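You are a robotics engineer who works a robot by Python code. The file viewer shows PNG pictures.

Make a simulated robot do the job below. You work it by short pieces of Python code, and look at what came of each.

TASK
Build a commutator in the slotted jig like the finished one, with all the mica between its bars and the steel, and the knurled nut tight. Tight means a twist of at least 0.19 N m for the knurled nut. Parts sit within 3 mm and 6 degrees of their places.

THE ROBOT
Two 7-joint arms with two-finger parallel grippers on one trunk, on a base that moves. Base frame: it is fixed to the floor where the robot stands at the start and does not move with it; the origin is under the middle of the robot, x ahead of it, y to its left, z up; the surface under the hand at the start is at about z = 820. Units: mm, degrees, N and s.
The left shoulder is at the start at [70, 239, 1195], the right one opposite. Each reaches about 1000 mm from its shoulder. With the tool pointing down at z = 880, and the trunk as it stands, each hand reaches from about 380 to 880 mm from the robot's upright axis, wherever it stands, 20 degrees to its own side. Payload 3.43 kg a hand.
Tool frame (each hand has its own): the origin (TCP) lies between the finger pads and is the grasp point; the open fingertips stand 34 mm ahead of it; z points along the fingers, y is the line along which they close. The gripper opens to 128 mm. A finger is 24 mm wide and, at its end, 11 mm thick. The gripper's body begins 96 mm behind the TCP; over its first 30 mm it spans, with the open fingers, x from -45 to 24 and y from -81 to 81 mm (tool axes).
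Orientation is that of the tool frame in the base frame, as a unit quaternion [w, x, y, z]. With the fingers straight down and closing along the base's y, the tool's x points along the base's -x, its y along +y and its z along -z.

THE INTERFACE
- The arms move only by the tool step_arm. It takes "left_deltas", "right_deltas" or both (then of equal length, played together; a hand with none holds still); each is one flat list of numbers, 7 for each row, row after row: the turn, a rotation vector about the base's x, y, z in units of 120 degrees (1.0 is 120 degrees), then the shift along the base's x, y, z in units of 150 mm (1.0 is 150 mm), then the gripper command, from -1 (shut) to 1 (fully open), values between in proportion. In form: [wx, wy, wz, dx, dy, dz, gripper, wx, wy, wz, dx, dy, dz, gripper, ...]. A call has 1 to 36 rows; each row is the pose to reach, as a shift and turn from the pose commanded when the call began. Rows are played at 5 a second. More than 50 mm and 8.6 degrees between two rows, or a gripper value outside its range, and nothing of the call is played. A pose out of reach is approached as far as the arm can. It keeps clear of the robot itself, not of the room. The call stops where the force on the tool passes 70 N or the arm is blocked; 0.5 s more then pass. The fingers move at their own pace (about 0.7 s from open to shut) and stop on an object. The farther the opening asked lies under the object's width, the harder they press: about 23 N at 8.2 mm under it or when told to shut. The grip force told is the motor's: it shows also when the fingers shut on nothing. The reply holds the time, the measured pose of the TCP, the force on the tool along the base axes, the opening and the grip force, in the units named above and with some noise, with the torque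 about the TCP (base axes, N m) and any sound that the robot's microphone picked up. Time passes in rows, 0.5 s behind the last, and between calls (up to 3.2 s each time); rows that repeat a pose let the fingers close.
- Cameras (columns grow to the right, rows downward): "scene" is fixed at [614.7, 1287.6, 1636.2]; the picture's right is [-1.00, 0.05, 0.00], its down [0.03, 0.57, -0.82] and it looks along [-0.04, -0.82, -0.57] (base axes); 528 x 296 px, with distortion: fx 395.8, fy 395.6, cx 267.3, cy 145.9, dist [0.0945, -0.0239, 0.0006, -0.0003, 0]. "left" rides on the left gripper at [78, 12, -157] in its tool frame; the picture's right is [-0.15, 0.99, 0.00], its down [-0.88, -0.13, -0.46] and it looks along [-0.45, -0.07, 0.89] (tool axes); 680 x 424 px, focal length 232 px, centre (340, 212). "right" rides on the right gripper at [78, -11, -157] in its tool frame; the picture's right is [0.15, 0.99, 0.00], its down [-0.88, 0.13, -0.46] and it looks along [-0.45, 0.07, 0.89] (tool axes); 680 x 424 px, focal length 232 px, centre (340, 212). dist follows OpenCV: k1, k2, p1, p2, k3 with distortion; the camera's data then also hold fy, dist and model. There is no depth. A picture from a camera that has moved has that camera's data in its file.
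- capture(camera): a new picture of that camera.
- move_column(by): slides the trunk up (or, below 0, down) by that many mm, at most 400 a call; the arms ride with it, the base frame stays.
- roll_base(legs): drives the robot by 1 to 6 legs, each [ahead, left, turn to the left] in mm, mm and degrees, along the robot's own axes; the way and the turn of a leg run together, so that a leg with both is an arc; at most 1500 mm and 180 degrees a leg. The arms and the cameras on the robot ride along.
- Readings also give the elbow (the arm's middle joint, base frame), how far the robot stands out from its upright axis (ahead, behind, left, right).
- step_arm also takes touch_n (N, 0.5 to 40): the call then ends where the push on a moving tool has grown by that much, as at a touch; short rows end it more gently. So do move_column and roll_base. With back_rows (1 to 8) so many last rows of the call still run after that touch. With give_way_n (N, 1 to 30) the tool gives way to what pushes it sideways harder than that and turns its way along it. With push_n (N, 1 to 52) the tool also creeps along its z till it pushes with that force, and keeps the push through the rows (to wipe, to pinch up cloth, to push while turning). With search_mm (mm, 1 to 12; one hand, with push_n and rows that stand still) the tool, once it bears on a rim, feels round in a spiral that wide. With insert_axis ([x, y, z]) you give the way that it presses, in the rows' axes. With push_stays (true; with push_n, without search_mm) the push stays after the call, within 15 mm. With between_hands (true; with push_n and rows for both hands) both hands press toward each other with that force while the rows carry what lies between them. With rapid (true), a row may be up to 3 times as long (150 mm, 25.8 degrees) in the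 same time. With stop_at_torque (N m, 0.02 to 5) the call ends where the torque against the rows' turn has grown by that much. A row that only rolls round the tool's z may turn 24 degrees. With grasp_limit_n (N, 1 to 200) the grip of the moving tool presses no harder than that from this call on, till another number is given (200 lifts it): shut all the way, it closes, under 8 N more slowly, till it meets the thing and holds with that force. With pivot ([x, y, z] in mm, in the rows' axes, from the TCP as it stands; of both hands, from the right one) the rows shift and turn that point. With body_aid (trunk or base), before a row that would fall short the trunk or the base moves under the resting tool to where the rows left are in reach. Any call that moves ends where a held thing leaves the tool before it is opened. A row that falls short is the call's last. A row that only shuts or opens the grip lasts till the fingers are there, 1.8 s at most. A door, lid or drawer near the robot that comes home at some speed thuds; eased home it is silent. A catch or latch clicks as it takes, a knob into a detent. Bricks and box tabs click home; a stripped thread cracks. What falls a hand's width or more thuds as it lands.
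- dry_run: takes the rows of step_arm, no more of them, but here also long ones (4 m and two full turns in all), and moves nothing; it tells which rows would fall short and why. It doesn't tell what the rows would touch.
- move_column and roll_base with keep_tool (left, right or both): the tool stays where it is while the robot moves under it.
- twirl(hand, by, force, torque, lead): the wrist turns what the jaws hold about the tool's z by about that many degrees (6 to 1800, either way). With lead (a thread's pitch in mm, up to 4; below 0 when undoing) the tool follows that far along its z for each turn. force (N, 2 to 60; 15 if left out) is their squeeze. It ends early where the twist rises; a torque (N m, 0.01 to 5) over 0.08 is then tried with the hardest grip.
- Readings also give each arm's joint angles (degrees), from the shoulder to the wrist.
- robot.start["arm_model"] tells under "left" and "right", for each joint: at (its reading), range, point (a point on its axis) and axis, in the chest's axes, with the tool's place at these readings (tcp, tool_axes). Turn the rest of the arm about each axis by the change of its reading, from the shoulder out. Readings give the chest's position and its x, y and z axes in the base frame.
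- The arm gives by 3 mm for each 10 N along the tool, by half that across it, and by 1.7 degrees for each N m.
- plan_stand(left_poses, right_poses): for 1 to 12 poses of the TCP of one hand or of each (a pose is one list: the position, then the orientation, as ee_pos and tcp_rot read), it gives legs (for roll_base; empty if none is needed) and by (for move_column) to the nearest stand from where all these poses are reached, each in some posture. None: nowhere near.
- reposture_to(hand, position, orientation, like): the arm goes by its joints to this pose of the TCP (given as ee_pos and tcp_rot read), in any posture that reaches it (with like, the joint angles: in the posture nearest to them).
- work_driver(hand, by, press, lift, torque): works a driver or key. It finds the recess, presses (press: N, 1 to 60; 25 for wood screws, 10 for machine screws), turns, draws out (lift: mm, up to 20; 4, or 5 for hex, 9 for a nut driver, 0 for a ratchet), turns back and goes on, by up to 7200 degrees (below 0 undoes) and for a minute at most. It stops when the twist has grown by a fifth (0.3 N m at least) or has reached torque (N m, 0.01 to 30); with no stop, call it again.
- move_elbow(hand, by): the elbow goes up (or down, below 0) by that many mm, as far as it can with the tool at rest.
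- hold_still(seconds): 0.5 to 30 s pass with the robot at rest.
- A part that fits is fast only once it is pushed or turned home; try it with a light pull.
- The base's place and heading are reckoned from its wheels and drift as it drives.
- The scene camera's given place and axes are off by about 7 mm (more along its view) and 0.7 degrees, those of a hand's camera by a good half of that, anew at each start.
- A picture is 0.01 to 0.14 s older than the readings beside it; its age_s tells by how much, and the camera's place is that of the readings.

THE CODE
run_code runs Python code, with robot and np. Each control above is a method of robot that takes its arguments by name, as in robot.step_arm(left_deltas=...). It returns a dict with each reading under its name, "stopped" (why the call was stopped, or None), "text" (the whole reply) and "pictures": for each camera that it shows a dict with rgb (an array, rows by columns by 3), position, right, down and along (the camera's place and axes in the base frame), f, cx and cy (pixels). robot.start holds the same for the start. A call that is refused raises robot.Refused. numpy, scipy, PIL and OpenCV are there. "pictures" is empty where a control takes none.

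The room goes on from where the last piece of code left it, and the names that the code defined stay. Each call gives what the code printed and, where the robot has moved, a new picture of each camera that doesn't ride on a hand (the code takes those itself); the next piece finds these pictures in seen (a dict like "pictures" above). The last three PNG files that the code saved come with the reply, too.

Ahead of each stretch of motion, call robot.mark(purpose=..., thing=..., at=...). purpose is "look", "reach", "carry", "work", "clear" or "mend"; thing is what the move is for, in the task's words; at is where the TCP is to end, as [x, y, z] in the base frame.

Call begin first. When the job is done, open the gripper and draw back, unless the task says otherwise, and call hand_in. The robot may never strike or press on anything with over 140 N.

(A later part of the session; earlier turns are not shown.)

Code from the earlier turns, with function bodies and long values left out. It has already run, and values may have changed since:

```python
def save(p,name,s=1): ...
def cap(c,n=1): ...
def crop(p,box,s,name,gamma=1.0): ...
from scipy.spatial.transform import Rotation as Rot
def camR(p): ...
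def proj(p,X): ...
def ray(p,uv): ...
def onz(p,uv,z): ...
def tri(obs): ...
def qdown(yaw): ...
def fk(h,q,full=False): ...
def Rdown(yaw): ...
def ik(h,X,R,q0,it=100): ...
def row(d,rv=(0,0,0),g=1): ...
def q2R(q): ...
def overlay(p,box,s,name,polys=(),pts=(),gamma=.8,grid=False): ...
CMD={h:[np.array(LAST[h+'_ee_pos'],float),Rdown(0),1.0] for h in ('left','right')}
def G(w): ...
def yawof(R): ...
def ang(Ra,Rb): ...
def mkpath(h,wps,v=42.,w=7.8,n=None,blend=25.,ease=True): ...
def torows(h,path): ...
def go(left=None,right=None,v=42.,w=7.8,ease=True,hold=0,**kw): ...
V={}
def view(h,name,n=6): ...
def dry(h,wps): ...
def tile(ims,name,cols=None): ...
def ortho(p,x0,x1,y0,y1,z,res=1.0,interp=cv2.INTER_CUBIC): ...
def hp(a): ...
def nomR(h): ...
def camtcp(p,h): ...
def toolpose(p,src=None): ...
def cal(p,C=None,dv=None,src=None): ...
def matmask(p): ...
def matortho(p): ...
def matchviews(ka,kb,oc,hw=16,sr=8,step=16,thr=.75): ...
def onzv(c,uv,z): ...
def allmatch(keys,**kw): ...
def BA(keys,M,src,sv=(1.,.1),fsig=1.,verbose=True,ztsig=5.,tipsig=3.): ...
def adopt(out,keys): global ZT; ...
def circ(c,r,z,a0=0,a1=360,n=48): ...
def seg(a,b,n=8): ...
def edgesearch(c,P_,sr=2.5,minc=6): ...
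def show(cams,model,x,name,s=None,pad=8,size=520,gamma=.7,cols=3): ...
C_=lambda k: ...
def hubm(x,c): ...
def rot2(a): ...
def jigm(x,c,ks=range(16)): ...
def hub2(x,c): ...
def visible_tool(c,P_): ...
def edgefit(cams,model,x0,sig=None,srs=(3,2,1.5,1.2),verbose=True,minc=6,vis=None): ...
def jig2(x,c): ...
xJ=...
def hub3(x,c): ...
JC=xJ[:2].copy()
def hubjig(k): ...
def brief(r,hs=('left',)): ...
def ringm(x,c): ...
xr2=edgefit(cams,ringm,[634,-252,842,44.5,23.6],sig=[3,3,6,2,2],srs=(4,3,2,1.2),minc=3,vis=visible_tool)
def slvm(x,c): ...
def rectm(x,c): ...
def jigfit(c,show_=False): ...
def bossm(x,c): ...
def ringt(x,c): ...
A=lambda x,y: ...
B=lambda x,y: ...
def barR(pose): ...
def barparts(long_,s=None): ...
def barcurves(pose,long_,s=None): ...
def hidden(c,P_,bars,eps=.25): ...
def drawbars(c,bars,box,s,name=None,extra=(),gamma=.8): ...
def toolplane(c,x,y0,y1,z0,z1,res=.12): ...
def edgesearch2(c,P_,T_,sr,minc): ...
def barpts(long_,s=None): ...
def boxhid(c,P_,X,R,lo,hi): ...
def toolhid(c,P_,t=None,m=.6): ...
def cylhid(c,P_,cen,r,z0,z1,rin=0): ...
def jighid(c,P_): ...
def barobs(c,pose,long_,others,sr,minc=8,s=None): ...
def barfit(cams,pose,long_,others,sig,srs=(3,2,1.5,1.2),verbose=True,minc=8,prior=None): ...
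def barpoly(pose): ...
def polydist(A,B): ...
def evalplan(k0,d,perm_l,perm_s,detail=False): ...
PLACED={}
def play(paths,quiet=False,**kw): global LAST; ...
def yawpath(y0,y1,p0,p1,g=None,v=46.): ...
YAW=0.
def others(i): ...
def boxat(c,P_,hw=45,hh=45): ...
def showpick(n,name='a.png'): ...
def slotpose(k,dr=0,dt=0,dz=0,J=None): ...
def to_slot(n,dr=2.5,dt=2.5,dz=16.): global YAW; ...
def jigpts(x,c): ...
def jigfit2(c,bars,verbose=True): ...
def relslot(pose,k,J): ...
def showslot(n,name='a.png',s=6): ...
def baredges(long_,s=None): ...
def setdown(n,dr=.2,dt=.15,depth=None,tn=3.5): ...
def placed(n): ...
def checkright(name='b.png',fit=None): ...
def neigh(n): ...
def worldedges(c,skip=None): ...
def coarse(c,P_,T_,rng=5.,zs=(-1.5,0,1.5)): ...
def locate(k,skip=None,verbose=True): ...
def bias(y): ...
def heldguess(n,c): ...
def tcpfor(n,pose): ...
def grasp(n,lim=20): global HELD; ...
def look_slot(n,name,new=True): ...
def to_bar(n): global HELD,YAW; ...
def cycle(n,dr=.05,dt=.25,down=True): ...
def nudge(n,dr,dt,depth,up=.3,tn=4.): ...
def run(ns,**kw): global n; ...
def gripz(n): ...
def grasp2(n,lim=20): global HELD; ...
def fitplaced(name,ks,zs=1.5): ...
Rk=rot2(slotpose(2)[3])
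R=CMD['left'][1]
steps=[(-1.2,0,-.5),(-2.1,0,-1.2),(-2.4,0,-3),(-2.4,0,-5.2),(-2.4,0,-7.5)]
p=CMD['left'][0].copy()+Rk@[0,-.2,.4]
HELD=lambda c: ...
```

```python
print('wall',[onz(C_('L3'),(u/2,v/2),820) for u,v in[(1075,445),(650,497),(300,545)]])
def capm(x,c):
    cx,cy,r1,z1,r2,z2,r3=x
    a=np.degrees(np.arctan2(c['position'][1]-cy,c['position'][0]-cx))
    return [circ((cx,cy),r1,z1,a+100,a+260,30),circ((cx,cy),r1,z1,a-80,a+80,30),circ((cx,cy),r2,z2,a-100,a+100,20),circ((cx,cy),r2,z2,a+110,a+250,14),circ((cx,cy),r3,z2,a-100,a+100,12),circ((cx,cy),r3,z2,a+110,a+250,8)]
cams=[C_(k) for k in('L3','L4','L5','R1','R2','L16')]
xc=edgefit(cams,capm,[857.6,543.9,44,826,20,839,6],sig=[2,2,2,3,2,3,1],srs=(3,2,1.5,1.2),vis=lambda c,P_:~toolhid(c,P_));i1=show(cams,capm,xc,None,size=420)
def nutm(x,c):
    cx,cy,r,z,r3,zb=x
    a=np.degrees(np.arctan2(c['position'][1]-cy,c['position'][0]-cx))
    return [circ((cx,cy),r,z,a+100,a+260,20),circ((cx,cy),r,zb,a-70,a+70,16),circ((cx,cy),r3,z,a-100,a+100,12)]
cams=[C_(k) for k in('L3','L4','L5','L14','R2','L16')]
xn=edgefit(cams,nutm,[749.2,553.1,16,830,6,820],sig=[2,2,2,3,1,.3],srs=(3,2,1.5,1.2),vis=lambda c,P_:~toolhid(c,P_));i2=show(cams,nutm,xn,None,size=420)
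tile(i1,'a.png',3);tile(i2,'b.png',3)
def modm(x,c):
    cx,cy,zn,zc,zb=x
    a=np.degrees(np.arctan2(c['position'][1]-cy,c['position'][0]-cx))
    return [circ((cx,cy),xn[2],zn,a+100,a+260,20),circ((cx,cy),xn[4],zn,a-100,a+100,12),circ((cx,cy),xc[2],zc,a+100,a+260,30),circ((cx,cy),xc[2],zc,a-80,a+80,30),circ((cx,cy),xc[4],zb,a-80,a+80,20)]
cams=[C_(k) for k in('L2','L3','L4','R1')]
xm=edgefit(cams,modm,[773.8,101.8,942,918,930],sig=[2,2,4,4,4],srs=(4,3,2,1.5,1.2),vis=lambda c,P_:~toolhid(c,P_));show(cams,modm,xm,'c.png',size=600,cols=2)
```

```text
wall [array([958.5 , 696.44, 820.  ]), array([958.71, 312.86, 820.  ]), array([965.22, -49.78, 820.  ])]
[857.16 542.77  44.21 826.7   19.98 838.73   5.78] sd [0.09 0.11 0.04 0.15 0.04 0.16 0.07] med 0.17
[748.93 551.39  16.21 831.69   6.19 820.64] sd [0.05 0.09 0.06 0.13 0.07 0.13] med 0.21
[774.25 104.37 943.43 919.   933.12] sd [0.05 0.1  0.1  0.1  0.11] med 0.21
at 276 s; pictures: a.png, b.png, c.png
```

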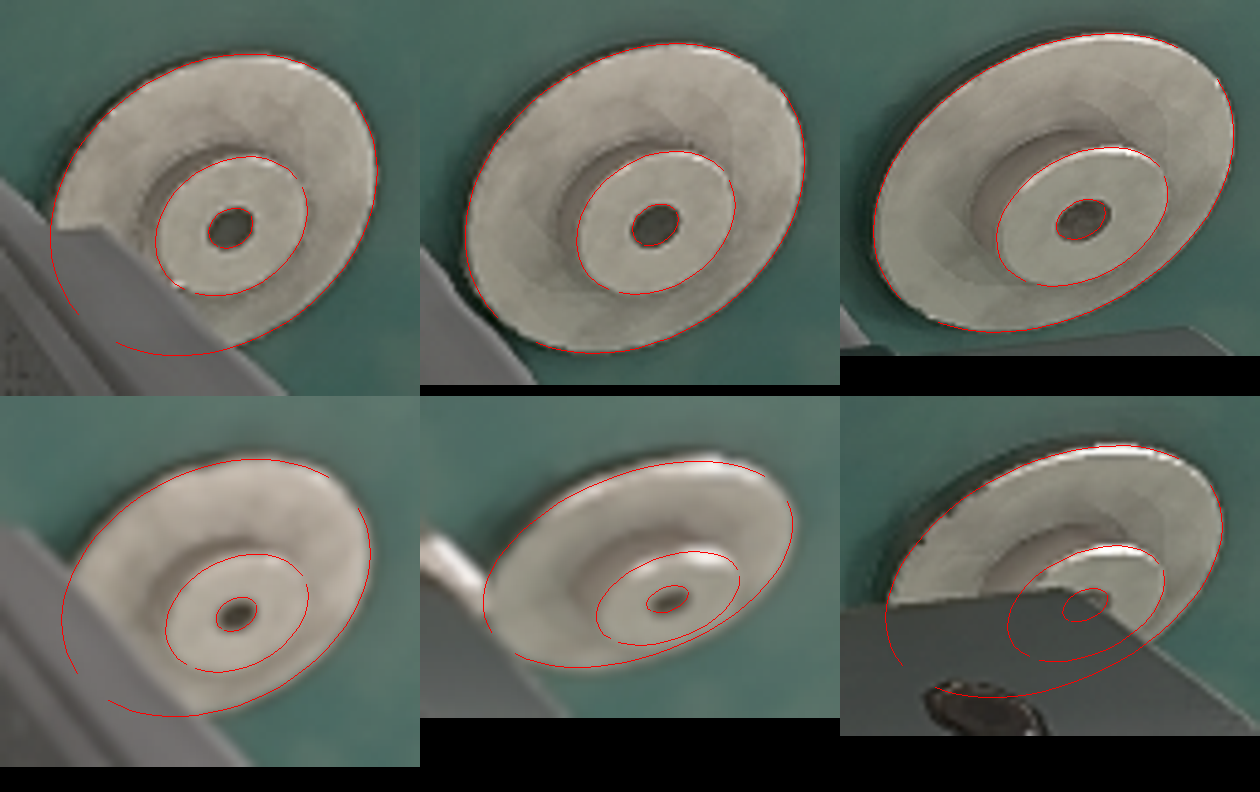

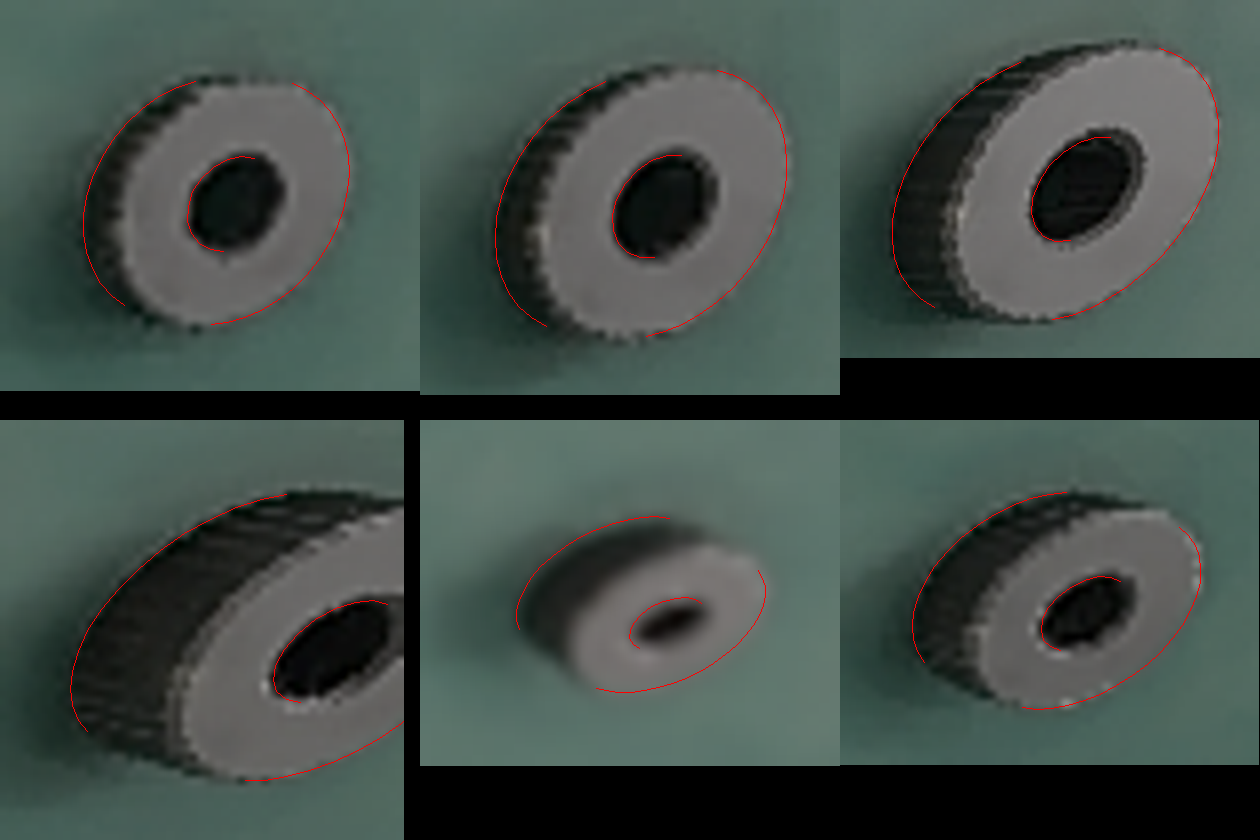

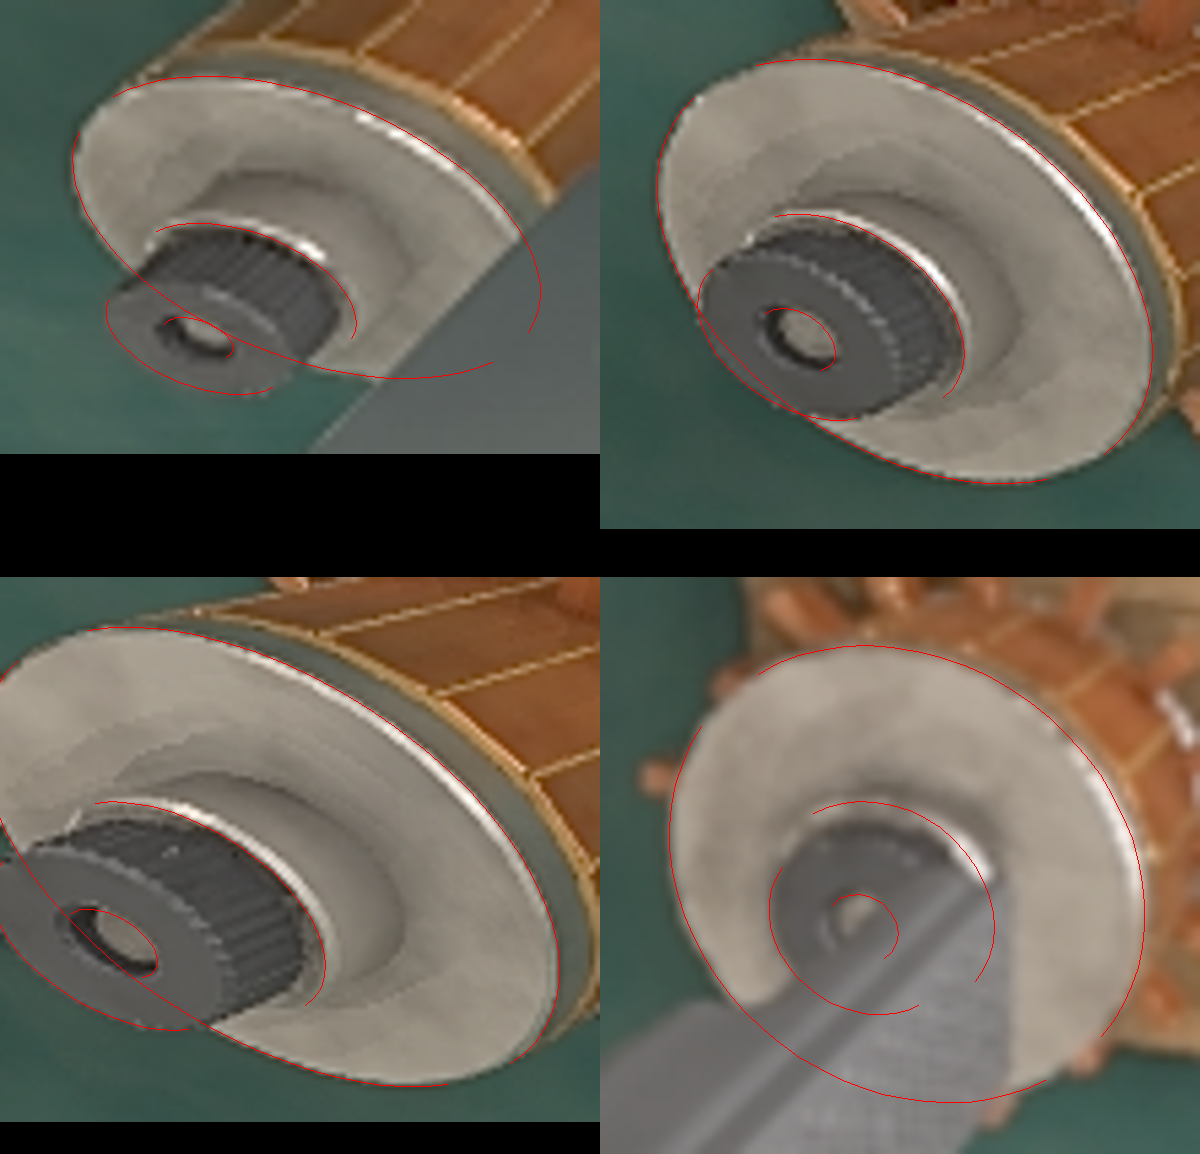

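```python
p=CMD['left'][0].copy();top=np.r_[p[:2],965];tgt=np.array([857.2,542.8,895.]);end=tgt+[-6,-8,22];dirn=(end-top)/np.linalg.norm(end-top)
wl=[(top-[0,0,6],None,G(30),24),(top+dirn*12+[0,0,8],None,None,32)]+yawpath(YAW,-20,top+dirn*12+[0,0,8],end,G(60))+[(tgt,None,None,22)]
print(robot.dry_run(left_deltas=torows('left',mkpath('left',wl+[(tgt-[0,0,32],)],w=8.2)))['text'])
wr=[([637.2-1.5,-255.4-1,885],Rdown(.5),G(101))]
robot.mark(purpose='reach',thing='steel cap and upper mica ring',at=[857.2,542.8,864])
pl=mkpath('left',wl,w=8.2);pr=mkpath('right',wr,v=14,w=4);pr=pr+[pr[-1]]*(len(pl)-len(pr));print(len(pl))
r=play({'left':pl,'right':pr});YAW=-20
view('left','C0',4);view('right','U0',4)
c=locate('C0');x=edgefit([c],capm,xc,sig=[2,2,.1,.3,.1,.3,.1],vis=lambda c,P_:~toolhid(c,P_));print('cap - tcp',x[:2]-c['X'][:2],x[3]-c['X'][2])
c2=locate('U0');x2=edgefit([c2],ringm,xr2,sig=[3,3,.3,1,1],minc=3,vis=visible_tool);print('ring - tcp',x2[:3]-c2['X'])
tile(show([c],capm,x,None,size=800,pad=30)+show([c2],ringm,x2,None,size=800,pad=30),'a.png')
```

```text
every row is in reach
30
left t 282.8 pos [857.1, 542.9, 894.8] err [-0.1  0.1 -0.2] yaw -19.7 rerr [ 0.11 -0.02  0.3 ] F [1.0, -0.3, 0.6] T [0.0, -0.01, -0.03] w 59.9 gf 0.0 q [ 88  29 -99  43  96 -82  -6]
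right t 282.8 pos [635.9, -257.1, 886.2] err [ 0.2 -0.7  1.2] yaw 0.5 rerr [-0.12  0.57 -0.04] F [0.5, 0.1, 0.1] T [0.02, 0.0, -0.01] w 101.4 gf 0.1 q [  77   63  -83  101  -96   87 -142]
C0 n 55 0 med 0.00 dv [0.25 1.57 0.91 0.04 0.03 0.02] true [857.35 544.47 895.71] true-cmd [0.15 1.67 0.71]
[857.49 542.84  44.21 826.61  19.97 838.84   5.85] sd [0.08 0.06 0.06 0.23 0.05 0.23 0.07] med 0.14
cap - tcp [ 0.15 -1.63] -69.10720431146672
U0 n 67 0 med 0.00 dv [ 1.19  3.   -0.91 -0.16  0.05  0.15] true [ 637.09 -254.1   885.29] true-cmd [1.39 2.3  0.29]
[ 636.98 -254.79  838.61   44.42   23.28] sd [0.15 0.05 0.3  0.09 0.09] med 0.09
ring - tcp [ -0.11  -0.69 -46.68]
at 283 s; pictures: scene, a.png
```

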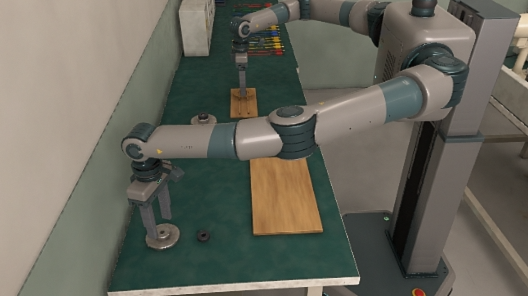

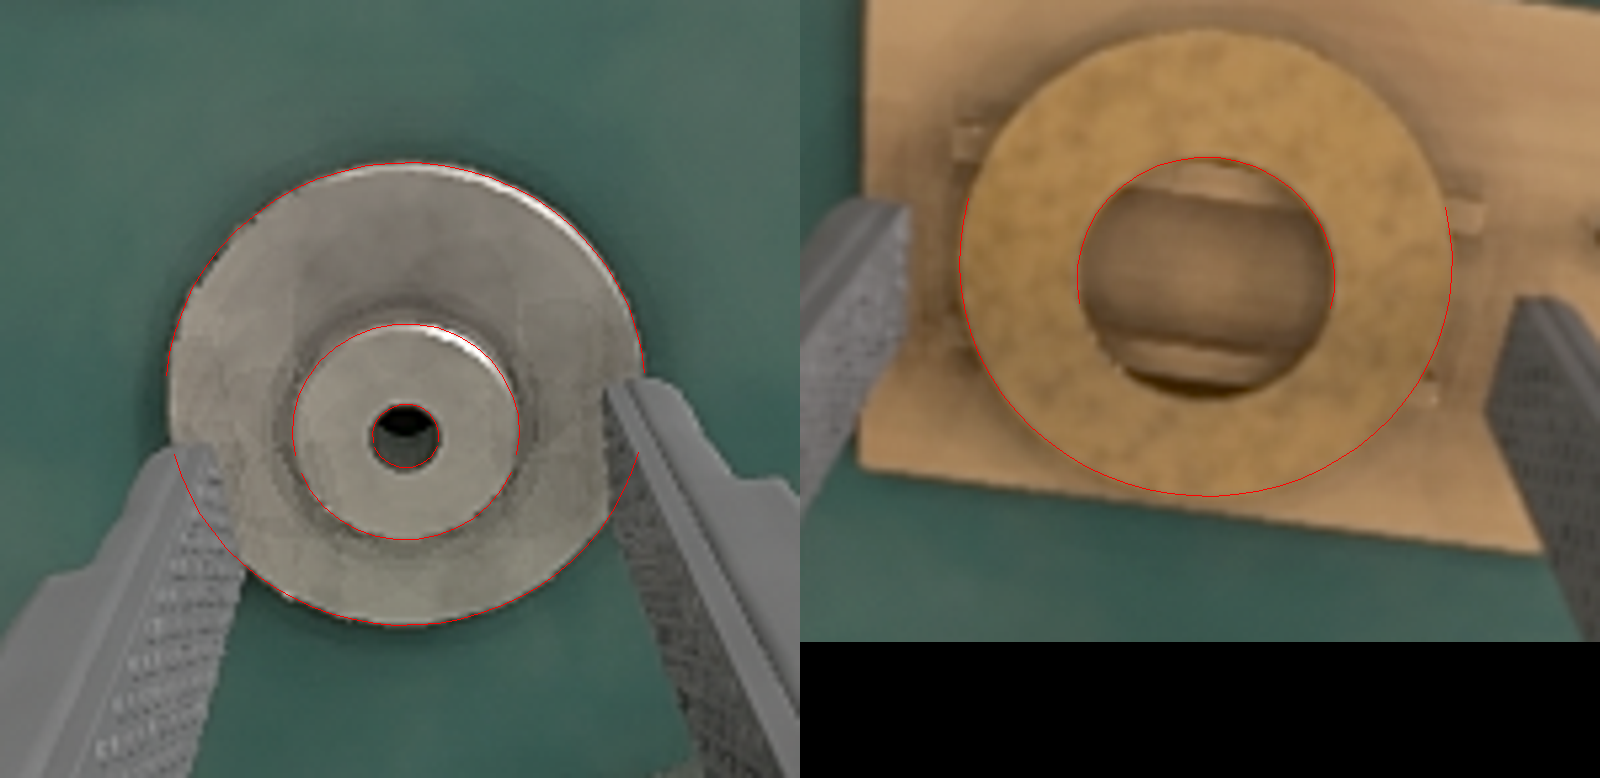

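```python
pl=CMD['left'][0]+[.15,-1.3,-33.2];pr=CMD['right'][0]+[-.1,-.6,-18.4]
r=go(left=[(pl,None,G(52))],right=[(pr,None,G(97))],v=15)
r=go(left=[(pl,None,-1)],right=[(pr,None,-1)],hold=2)
view('left','C1',4);view('right','U1',4)
c=locate('C1');x=edgefit([c],capm,xc,sig=[2,2,.1,.3,.1,.3,.1],vis=lambda c,P_:~toolhid(c,P_));print('cap - tcp',x[:2]-c['X'][:2],x[3]-c['X'][2])
c2=locate('U1');x2=edgefit([c2],ringm,xr2,sig=[3,3,.3,1,1],minc=3,vis=visible_tool);print('ring - tcp',x2[:3]-c2['X'])
tile(show([c],capm,x,None,size=800,pad=30)+show([c2],ringm,x2,None,size=800,pad=30),'a.png')
```

```text
left t 284.8 pos [854.7, 541.9, 861.9] err [-2.65  0.4   0.1 ] yaw -19.8 rerr [ 0.21 -0.15  0.19] F [0.0, 0.1, 1.4] T [-0.04, -0.03, 0.01] w 52.5 gf 0.0 q [  86   28 -101   42   97  -79   -7]
right t 284.8 pos [638.5, -255.6, 866.8] err [2.9 1.4 0.2] yaw 0.5 rerr [-0.12  0.46 -0.04] F [0.4, -0.2, 1.8] T [0.0, -0.01, -0.02] w 97.9 gf 0.1 q [  76   63  -84  100  -98   85 -143]
left t 286.8 pos [855.8, 542.9, 860.5] err [-1.55  1.4  -1.3 ] yaw -19.7 rerr [ 0.17 -0.38  0.3 ] F [2.3, 3.3, 2.3] T [-0.1, 0.0, -0.08] w 39.3 gf 18.1 q [  86   29 -101   42   97  -79   -6]
right t 286.8 pos [638.2, -255.4, 866.6] err [2.6 1.6 0. ] yaw 0.2 rerr [-0.35  0.34 -0.27] F [0.5, 0.4, -0.4] T [0.02, -0.02, 0.0] w 88.1 gf 8.3 q [  76   63  -84  101  -98   85 -142]
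C1 n 32 0 med 0.00 dv [-0.27  0.02  2.8  -0.05  0.05 -0.07] true [855.53 542.92 863.3 ] true-cmd [-1.82  1.42  1.5 ]
[857.2  542.42  44.19 826.63  20.04 838.87   5.91] sd [0.08 0.06 0.06 0.22 0.05 0.21 0.07] med 0.16
cap - tcp [ 1.68 -0.5 ] -36.66897607340877
U1 n 52 0 med 0.00 dv [-1.24  1.42  0.55 -0.14  0.04  0.12] true [ 636.96 -253.98  867.15] true-cmd [1.36 3.02 0.55]
[ 636.8  -254.4   838.61   44.57   23.27] sd [0.17 0.06 0.3  0.12 0.1 ] med 0.11
ring - tcp [ -0.16  -0.42 -28.54]
at 287 s; pictures: scene, a.png
```

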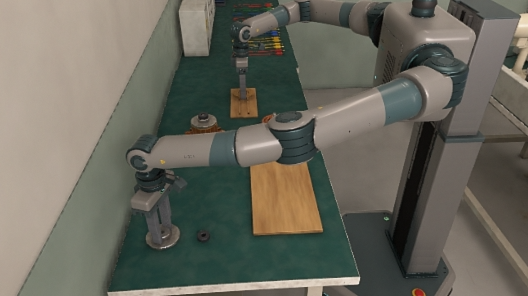

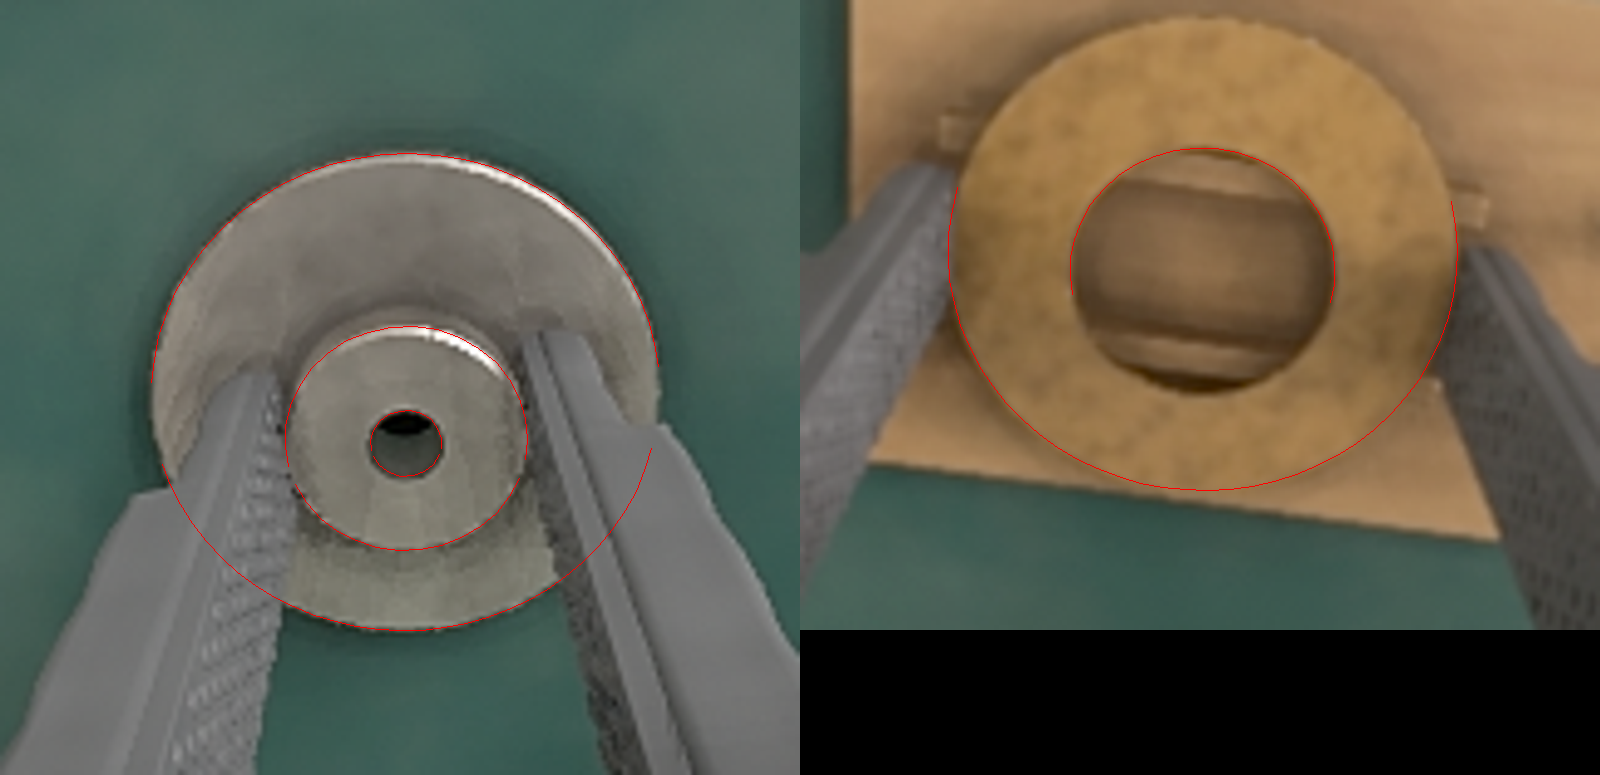

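```python
robot.mark(purpose='carry',thing='upper mica ring',at=[524.7,72.8,920])
pl=CMD['left'][0].copy();pr=CMD['right'][0].copy()
r=go(left=[(pl+[0,0,20],None,None,15),(pl+[-25,-35,80],),([665,270,990],Rdown(-10))],right=[(pr+[0,0,20],None,None,15),(pr+[-15,35,85],),([543,35,974],),([524.2,72.2,970],None,None,25),([524.2,72.2,932],None,None,18)]);YAW=-10
view('right','U2',4);view('left','C2',4)
c=locate('U2');x=edgefit([c],ringt,np.r_[c['X']+[0,0,-28.5],0,0],sig=[3,3,.3,1,2],minc=3,vis=visible_tool);print('ring - tcp',x[:3]-c['X'],'need',JC-x[:2])
tile(show([c],lambda y,c:ringt(x,c)+jig2(xJ,c),x,None,size=900,pad=10),'a.png');locate('C2');save(V['C2'],'l.png',2)
```

```text
left t 290.6 pos [662.7, 270.4, 990.4] err [-2.3  0.4  0.4] yaw -10.0 rerr [ 0.32 -0.26  0.02] F [0.1, 0.6, -4.5] T [-0.01, 0.0, -0.02] w 39.6 gf 18.3 q [ 101   27 -100  100   98  -84   62]
right t 290.6 pos [526.3, 72.6, 933.4] err [2.1 0.4 1.4] yaw 0.3 rerr [-0.57  0.23 -0.16] F [-0.6, -0.3, 0.4] T [0.02, 0.04, -0.02] w 88.1 gf 9.3 q [ 83  31 -85 125 -94  95 -87]
U2 n 86 249 med 0.19 dv [-0.17 -0.2  -0.24 -0.07 -0.05  0.19] true [526.13  72.4  933.16] true-cmd [1.93 0.2  1.16]
[526.19  72.11 904.91  -0.13  -0.7 ] sd [0.08 0.06 0.23 0.3  0.32] med 0.13
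ring - tcp [  0.06  -0.29 -28.25] need [-1.51  0.67]
C2 n 182 209 med 0.18 dv [ 0.6  -0.03 -0.8  -0.07  0.12 -0.06] true [663.3  270.37 989.6 ] true-cmd [-1.7   0.37 -0.4 ]
at 291 s; pictures: scene, a.png, l.png
```

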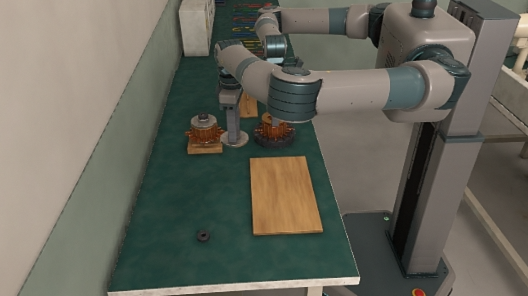

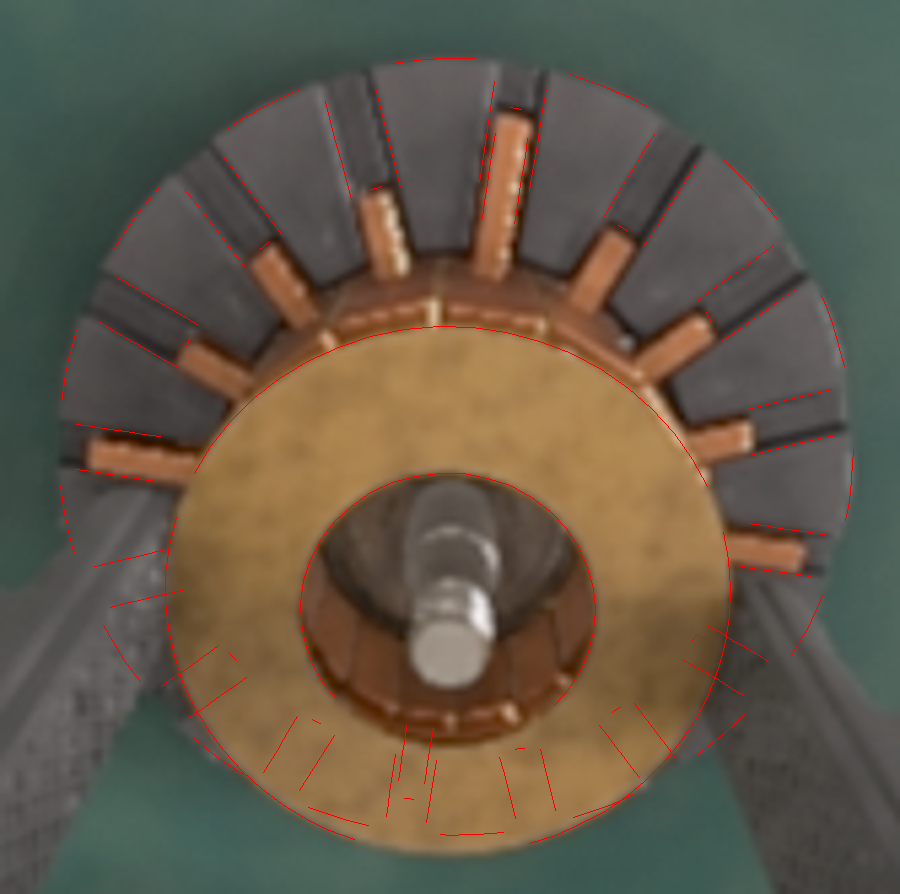

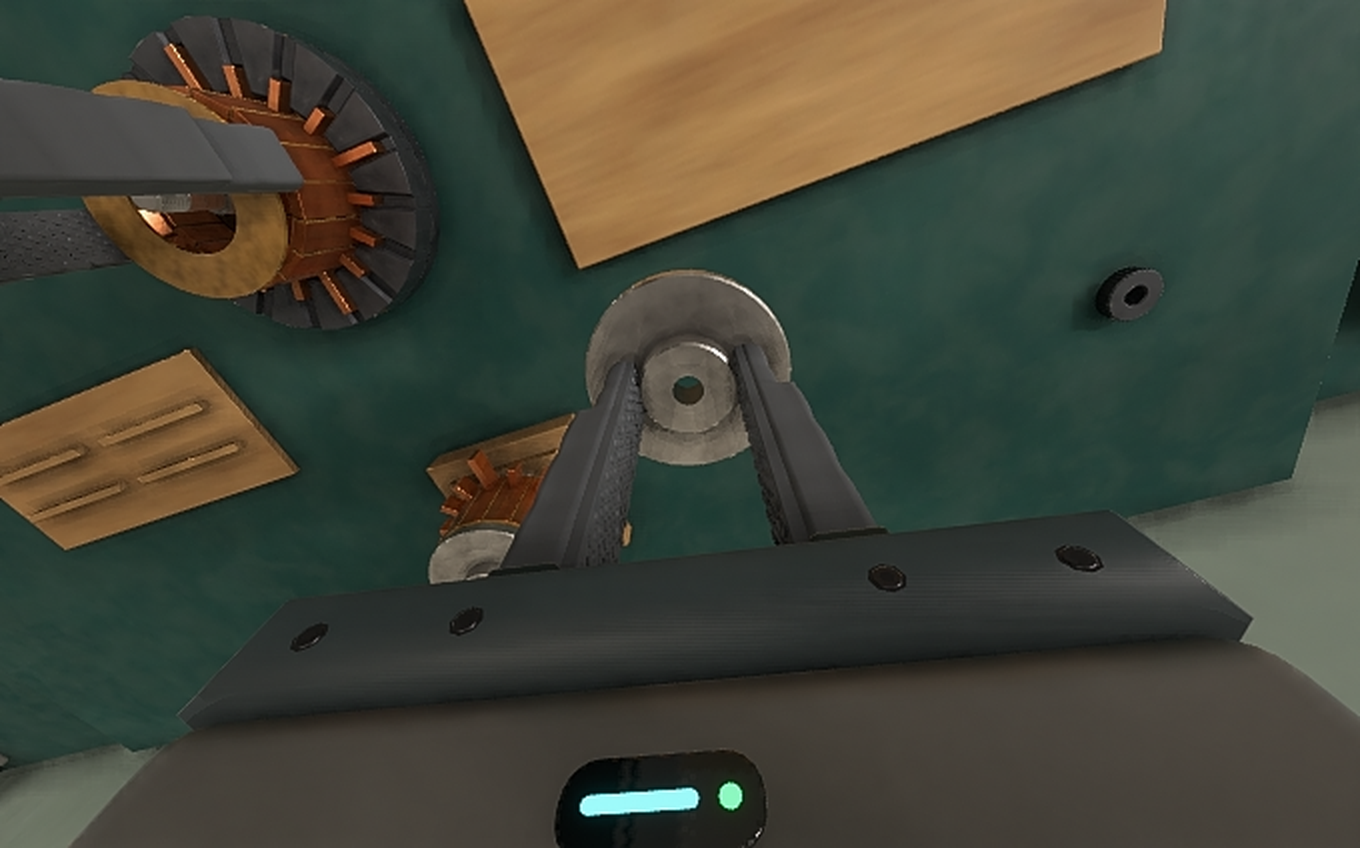

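```python
pr=CMD['right'][0].copy();d=np.array([-1.6,.7,0]);R=CMD['right'][1]
r=play({'right':[(pr+d*f-[0,0,z],R,-1.) for f,z in[(.7,1),(1,3),(1,6),(1,9),(1,11.5),(1,14),(1,16.5)]]},touch_n=2.5)
view('right','U3',4);view('left','C3',4)
c=locate('U3');x=edgefit([c],ringt,np.r_[c['X']+[0,0,-28.3],0,0],sig=[3,3,.5,1,3],minc=3,vis=visible_tool);print('ring - tcp',x[:3]-c['X'],'need',JC-x[:2])
tile(show([c],lambda y,c:ringt(x,c),x,None,size=800,pad=20)+[crop(V['C3'],(20,0,220,170),4.5,None,.7)],'a.png')
```

```text
right t 292.3 pos [524.3, 73.0, 923.7] err [1.7 0.1 8.2] yaw 0.3 rerr [-0.69  0.23 -0.16] F [0.3, 0.4, 1.0] T [-0.04, 0.04, 0.01] w 88.1 gf 8.5 q [ 82  31 -85 125 -95  95 -86]
  > stopped in row 6 (right hand): the force on the tool changed by as much as was asked; the commanded pose now lies on the row's line, as far along as the tool got
U3 n 70 240 med 0.19 dv [ 0.58  0.09 -0.32 -0.06 -0.1   0.11] true [524.88  73.09 923.38] true-cmd [ 2.28  0.19 -0.31]
[524.68  72.67 895.76  -0.48  -0.16] sd [0.09 0.06 0.26 0.28 0.34] med 0.09
ring - tcp [ -0.21  -0.41 -27.62] need [0.  0.1]
at 292 s; pictures: scene, a.png
```

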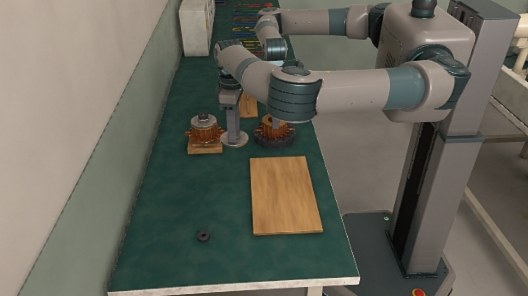

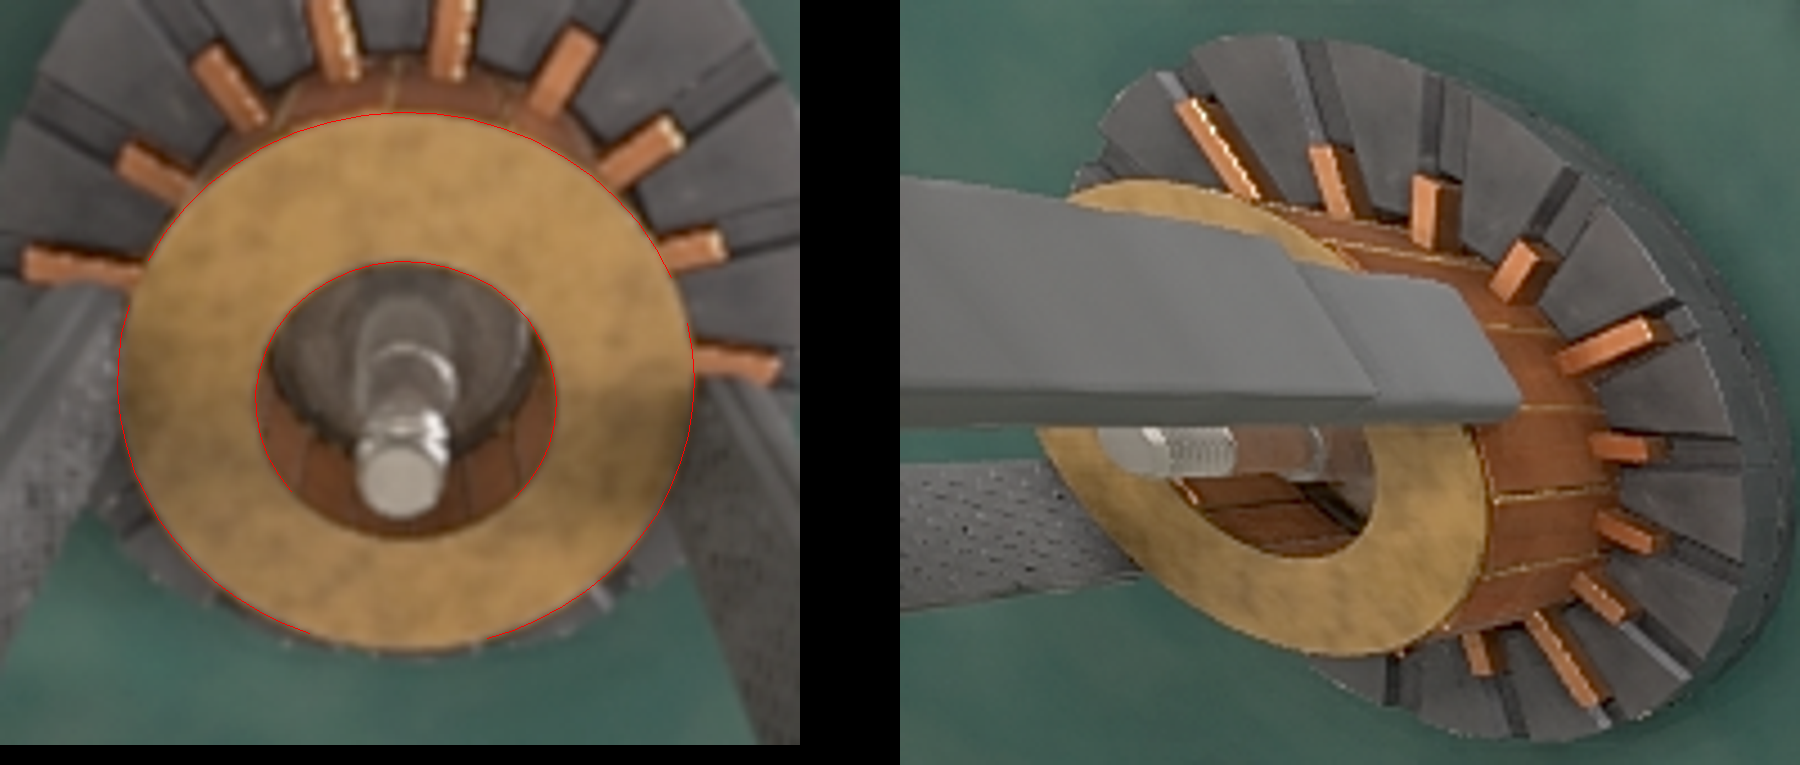

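```python
pr=CMD['right'][0].copy()+[0,0,.5]
robot.mark(purpose='clear',thing='upper mica ring',at=[float(v) for v in pr])
r=play({'right':[(pr,R,-1.),(pr,R,G(98)),(pr,R,G(98))]})
view('right','U4',4);view('left','C4',4)
c=locate('U4');cl=locate('C4');cl['other']=c
x=edgefit([c,cl],ringt,[524.7,72.7,891.5,0,0],sig=[3,3,2,3,3],minc=3,vis=lambda c,P_:~toolhid(c,P_)&(~toolhid(c,P_,c['other']) if 'other' in c else True))
tile(show([c,cl],lambda y,c:ringt(x,c),x,None,size=800,pad=20),'a.png')
```

```text
right t 293.2 pos [525.1, 72.9, 923.9] err [ 2.5   0.   -0.29] yaw 0.5 rerr [-0.57  0.23 -0.04] F [0.5, -0.5, -0.2] T [0.01, -0.01, 0.01] w 98.2 gf 0.1 q [ 82  31 -85 125 -95  95 -86]
U4 n 76 253 med 0.20 dv [-0.19  0.27  0.56 -0.01 -0.08  0.13] true [524.91  73.17 924.46] true-cmd [2.31 0.27 0.26]
C4 n 182 204 med 0.19 dv [ 0.63 -0.25 -0.8  -0.04  0.11 -0.08] true [663.43 270.25 989.5 ] true-cmd [-1.57  0.25 -0.5 ]
[524.76  72.69 891.57  -0.19  -0.7 ] sd [0.04 0.05 0.11 0.16 0.26] med 0.13
at 293 s; pictures: scene, a.png
```

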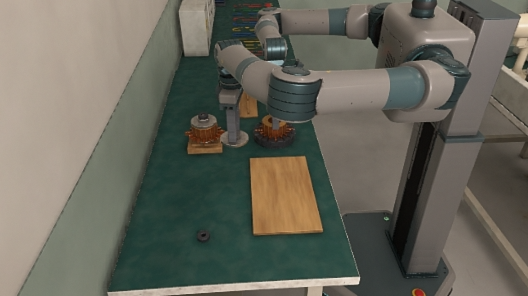

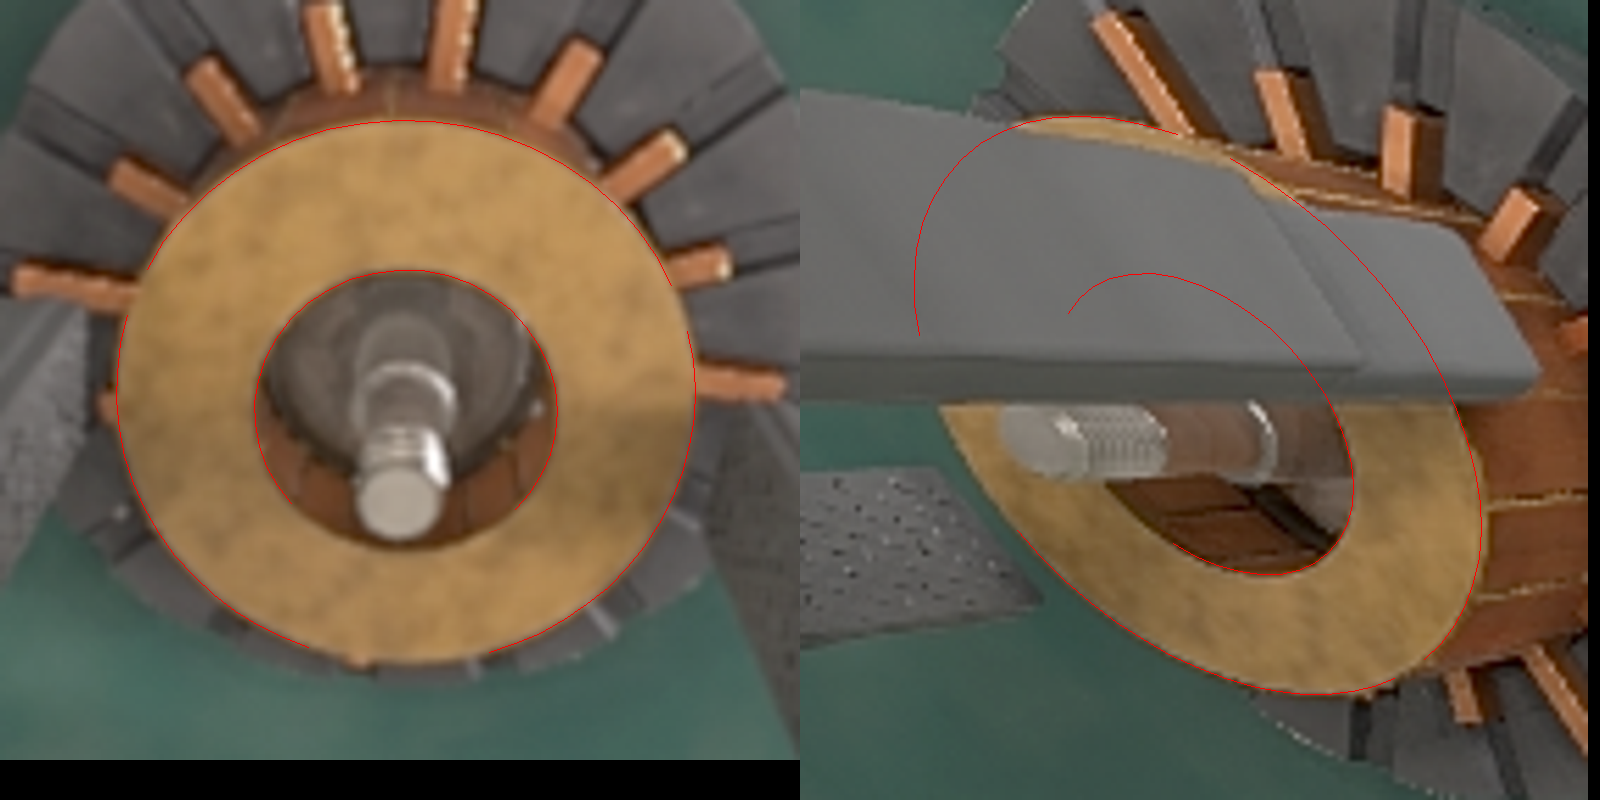

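```python
def studm(x,c):
    a=np.degrees(np.arctan2(c['position'][1]-x[1],c['position'][0]-x[0]))
    return [circ(x[:2],x[3],x[2],a+80,a+280,16)]
cams=[C_(k) for k in('D1','D2','D4','D5','D7b','D9','D11','D13b','E14','E15','U4','S15','S5')]
xst=edgefit(cams,studm,[524.7,72.8,921,4.9],sig=[1,1,3,.5],srs=(3,2,1.3,1),vis=lambda c,P_:~toolhid(c,P_));show(cams,studm,xst,'b.png',size=230,cols=7,pad=5)
robot.mark(purpose='clear',thing='upper mica ring',at=[612,-190,960])
pr=CMD['right'][0].copy()
r=go(right=[(pr+[0,0,20],None,None,20),(pr+[0,0,44],),([590,-120,972],Rdown(15)),([612,-190,960],Rdown(25))])
robot.mark(purpose='carry',thing='steel cap',at=[523,73,935])
t=np.r_[xst[:2]-[1.6,-.3],0]-[-1.,.3,0]
r=go(left=[(t+[25,35,992],),(t+[0,0,988],None,None,22),(t+[0,0,972],None,None,12)])
def capt(x,c):
    R=Rot.from_rotvec(np.radians([x[3],x[4],0])).as_matrix();a=np.degrees(np.arctan2(c['position'][1]-x[1],c['position'][0]-x[0]))
    return [p@R.T+x[:3] for p in(circ((0,0),44.2,0,a+100,a+260,30),circ((0,0),44.2,0,a-80,a+80,30),circ((0,0),20,12.2,a-100,a+100,20),circ((0,0),20,12.2,a+110,a+250,14),circ((0,0),5.87,12.2,a-100,a+100,12),circ((0,0),5.87,12.2,a+110,a+250,8))]
def lookcap(name):
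    view('left',name,4);view('right',name+'r',4)
    global HELD
    c=locate(name);x=edgefit([c],capt,np.r_[c['X']+[1.6,-.3,-36.7],0,0],sig=[2,2,.4,1,1],vis=lambda c,P_:~toolhid(c,P_))
    b=x[:2]+np.radians([-x[4],x[3]])*6.7
    print('cap - tcp',x[:3]-c['X'],'bottom z',x[2]-6.7,'need',xst[:2]-b)
    cr=locate(name+'r');tile(show([c],lambda y,c:capt(x,c),x,None,size=800,pad=20)+show([cr],lambda y,c:capt(x,c),x,None,size=800,pad=30),'a.png');return c,x
c,x=lookcap('C5')
```

```text
[524.81  72.58 919.99   5.54] sd [0.04 0.04 0.14 0.05] med 0.26
right t 295.8 pos [614.3, -189.0, 960.5] err [2.3 1.  0.5] yaw 24.7 rerr [-0.05  0.22 -0.29] F [0.6, -0.5, 0.2] T [-0.01, 0.02, -0.03] w 98.2 gf 0.0 q [  84   60  -80  111  -92   96 -154]
left t 299.0 pos [523.3, 72.1, 971.7] err [-0.91 -0.48 -0.3 ] yaw -10.0 rerr [ 0.32 -0.26  0.02] F [0.5, 0.0, -5.0] T [0.0, -0.02, 0.02] w 39.6 gf 18.0 q [100   4 -98 107  98 -80  92]
C5 n 113 233 med 0.18 dv [-0.29  0.3  -0.6  -0.01 -0.01 -0.04] true [523.01  72.4  971.1 ] true-cmd [-1.21 -0.18 -0.9 ]
[524.79  72.21 934.28   0.4   -0.14] sd [0.09 0.06 0.2  0.31 0.21] med 0.20
cap - tcp [  1.78  -0.19 -36.82] bottom z 927.5786986683567 need [0.01 0.32]
C5r n 104 8 med 0.10 dv [-0.55  0.69 -1.71  0.02 -0.1   0.01] true [ 614.45 -188.41  959.89] true-cmd [ 2.45  1.59 -0.11]
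at 299 s; pictures: scene, b.png, a.png
```

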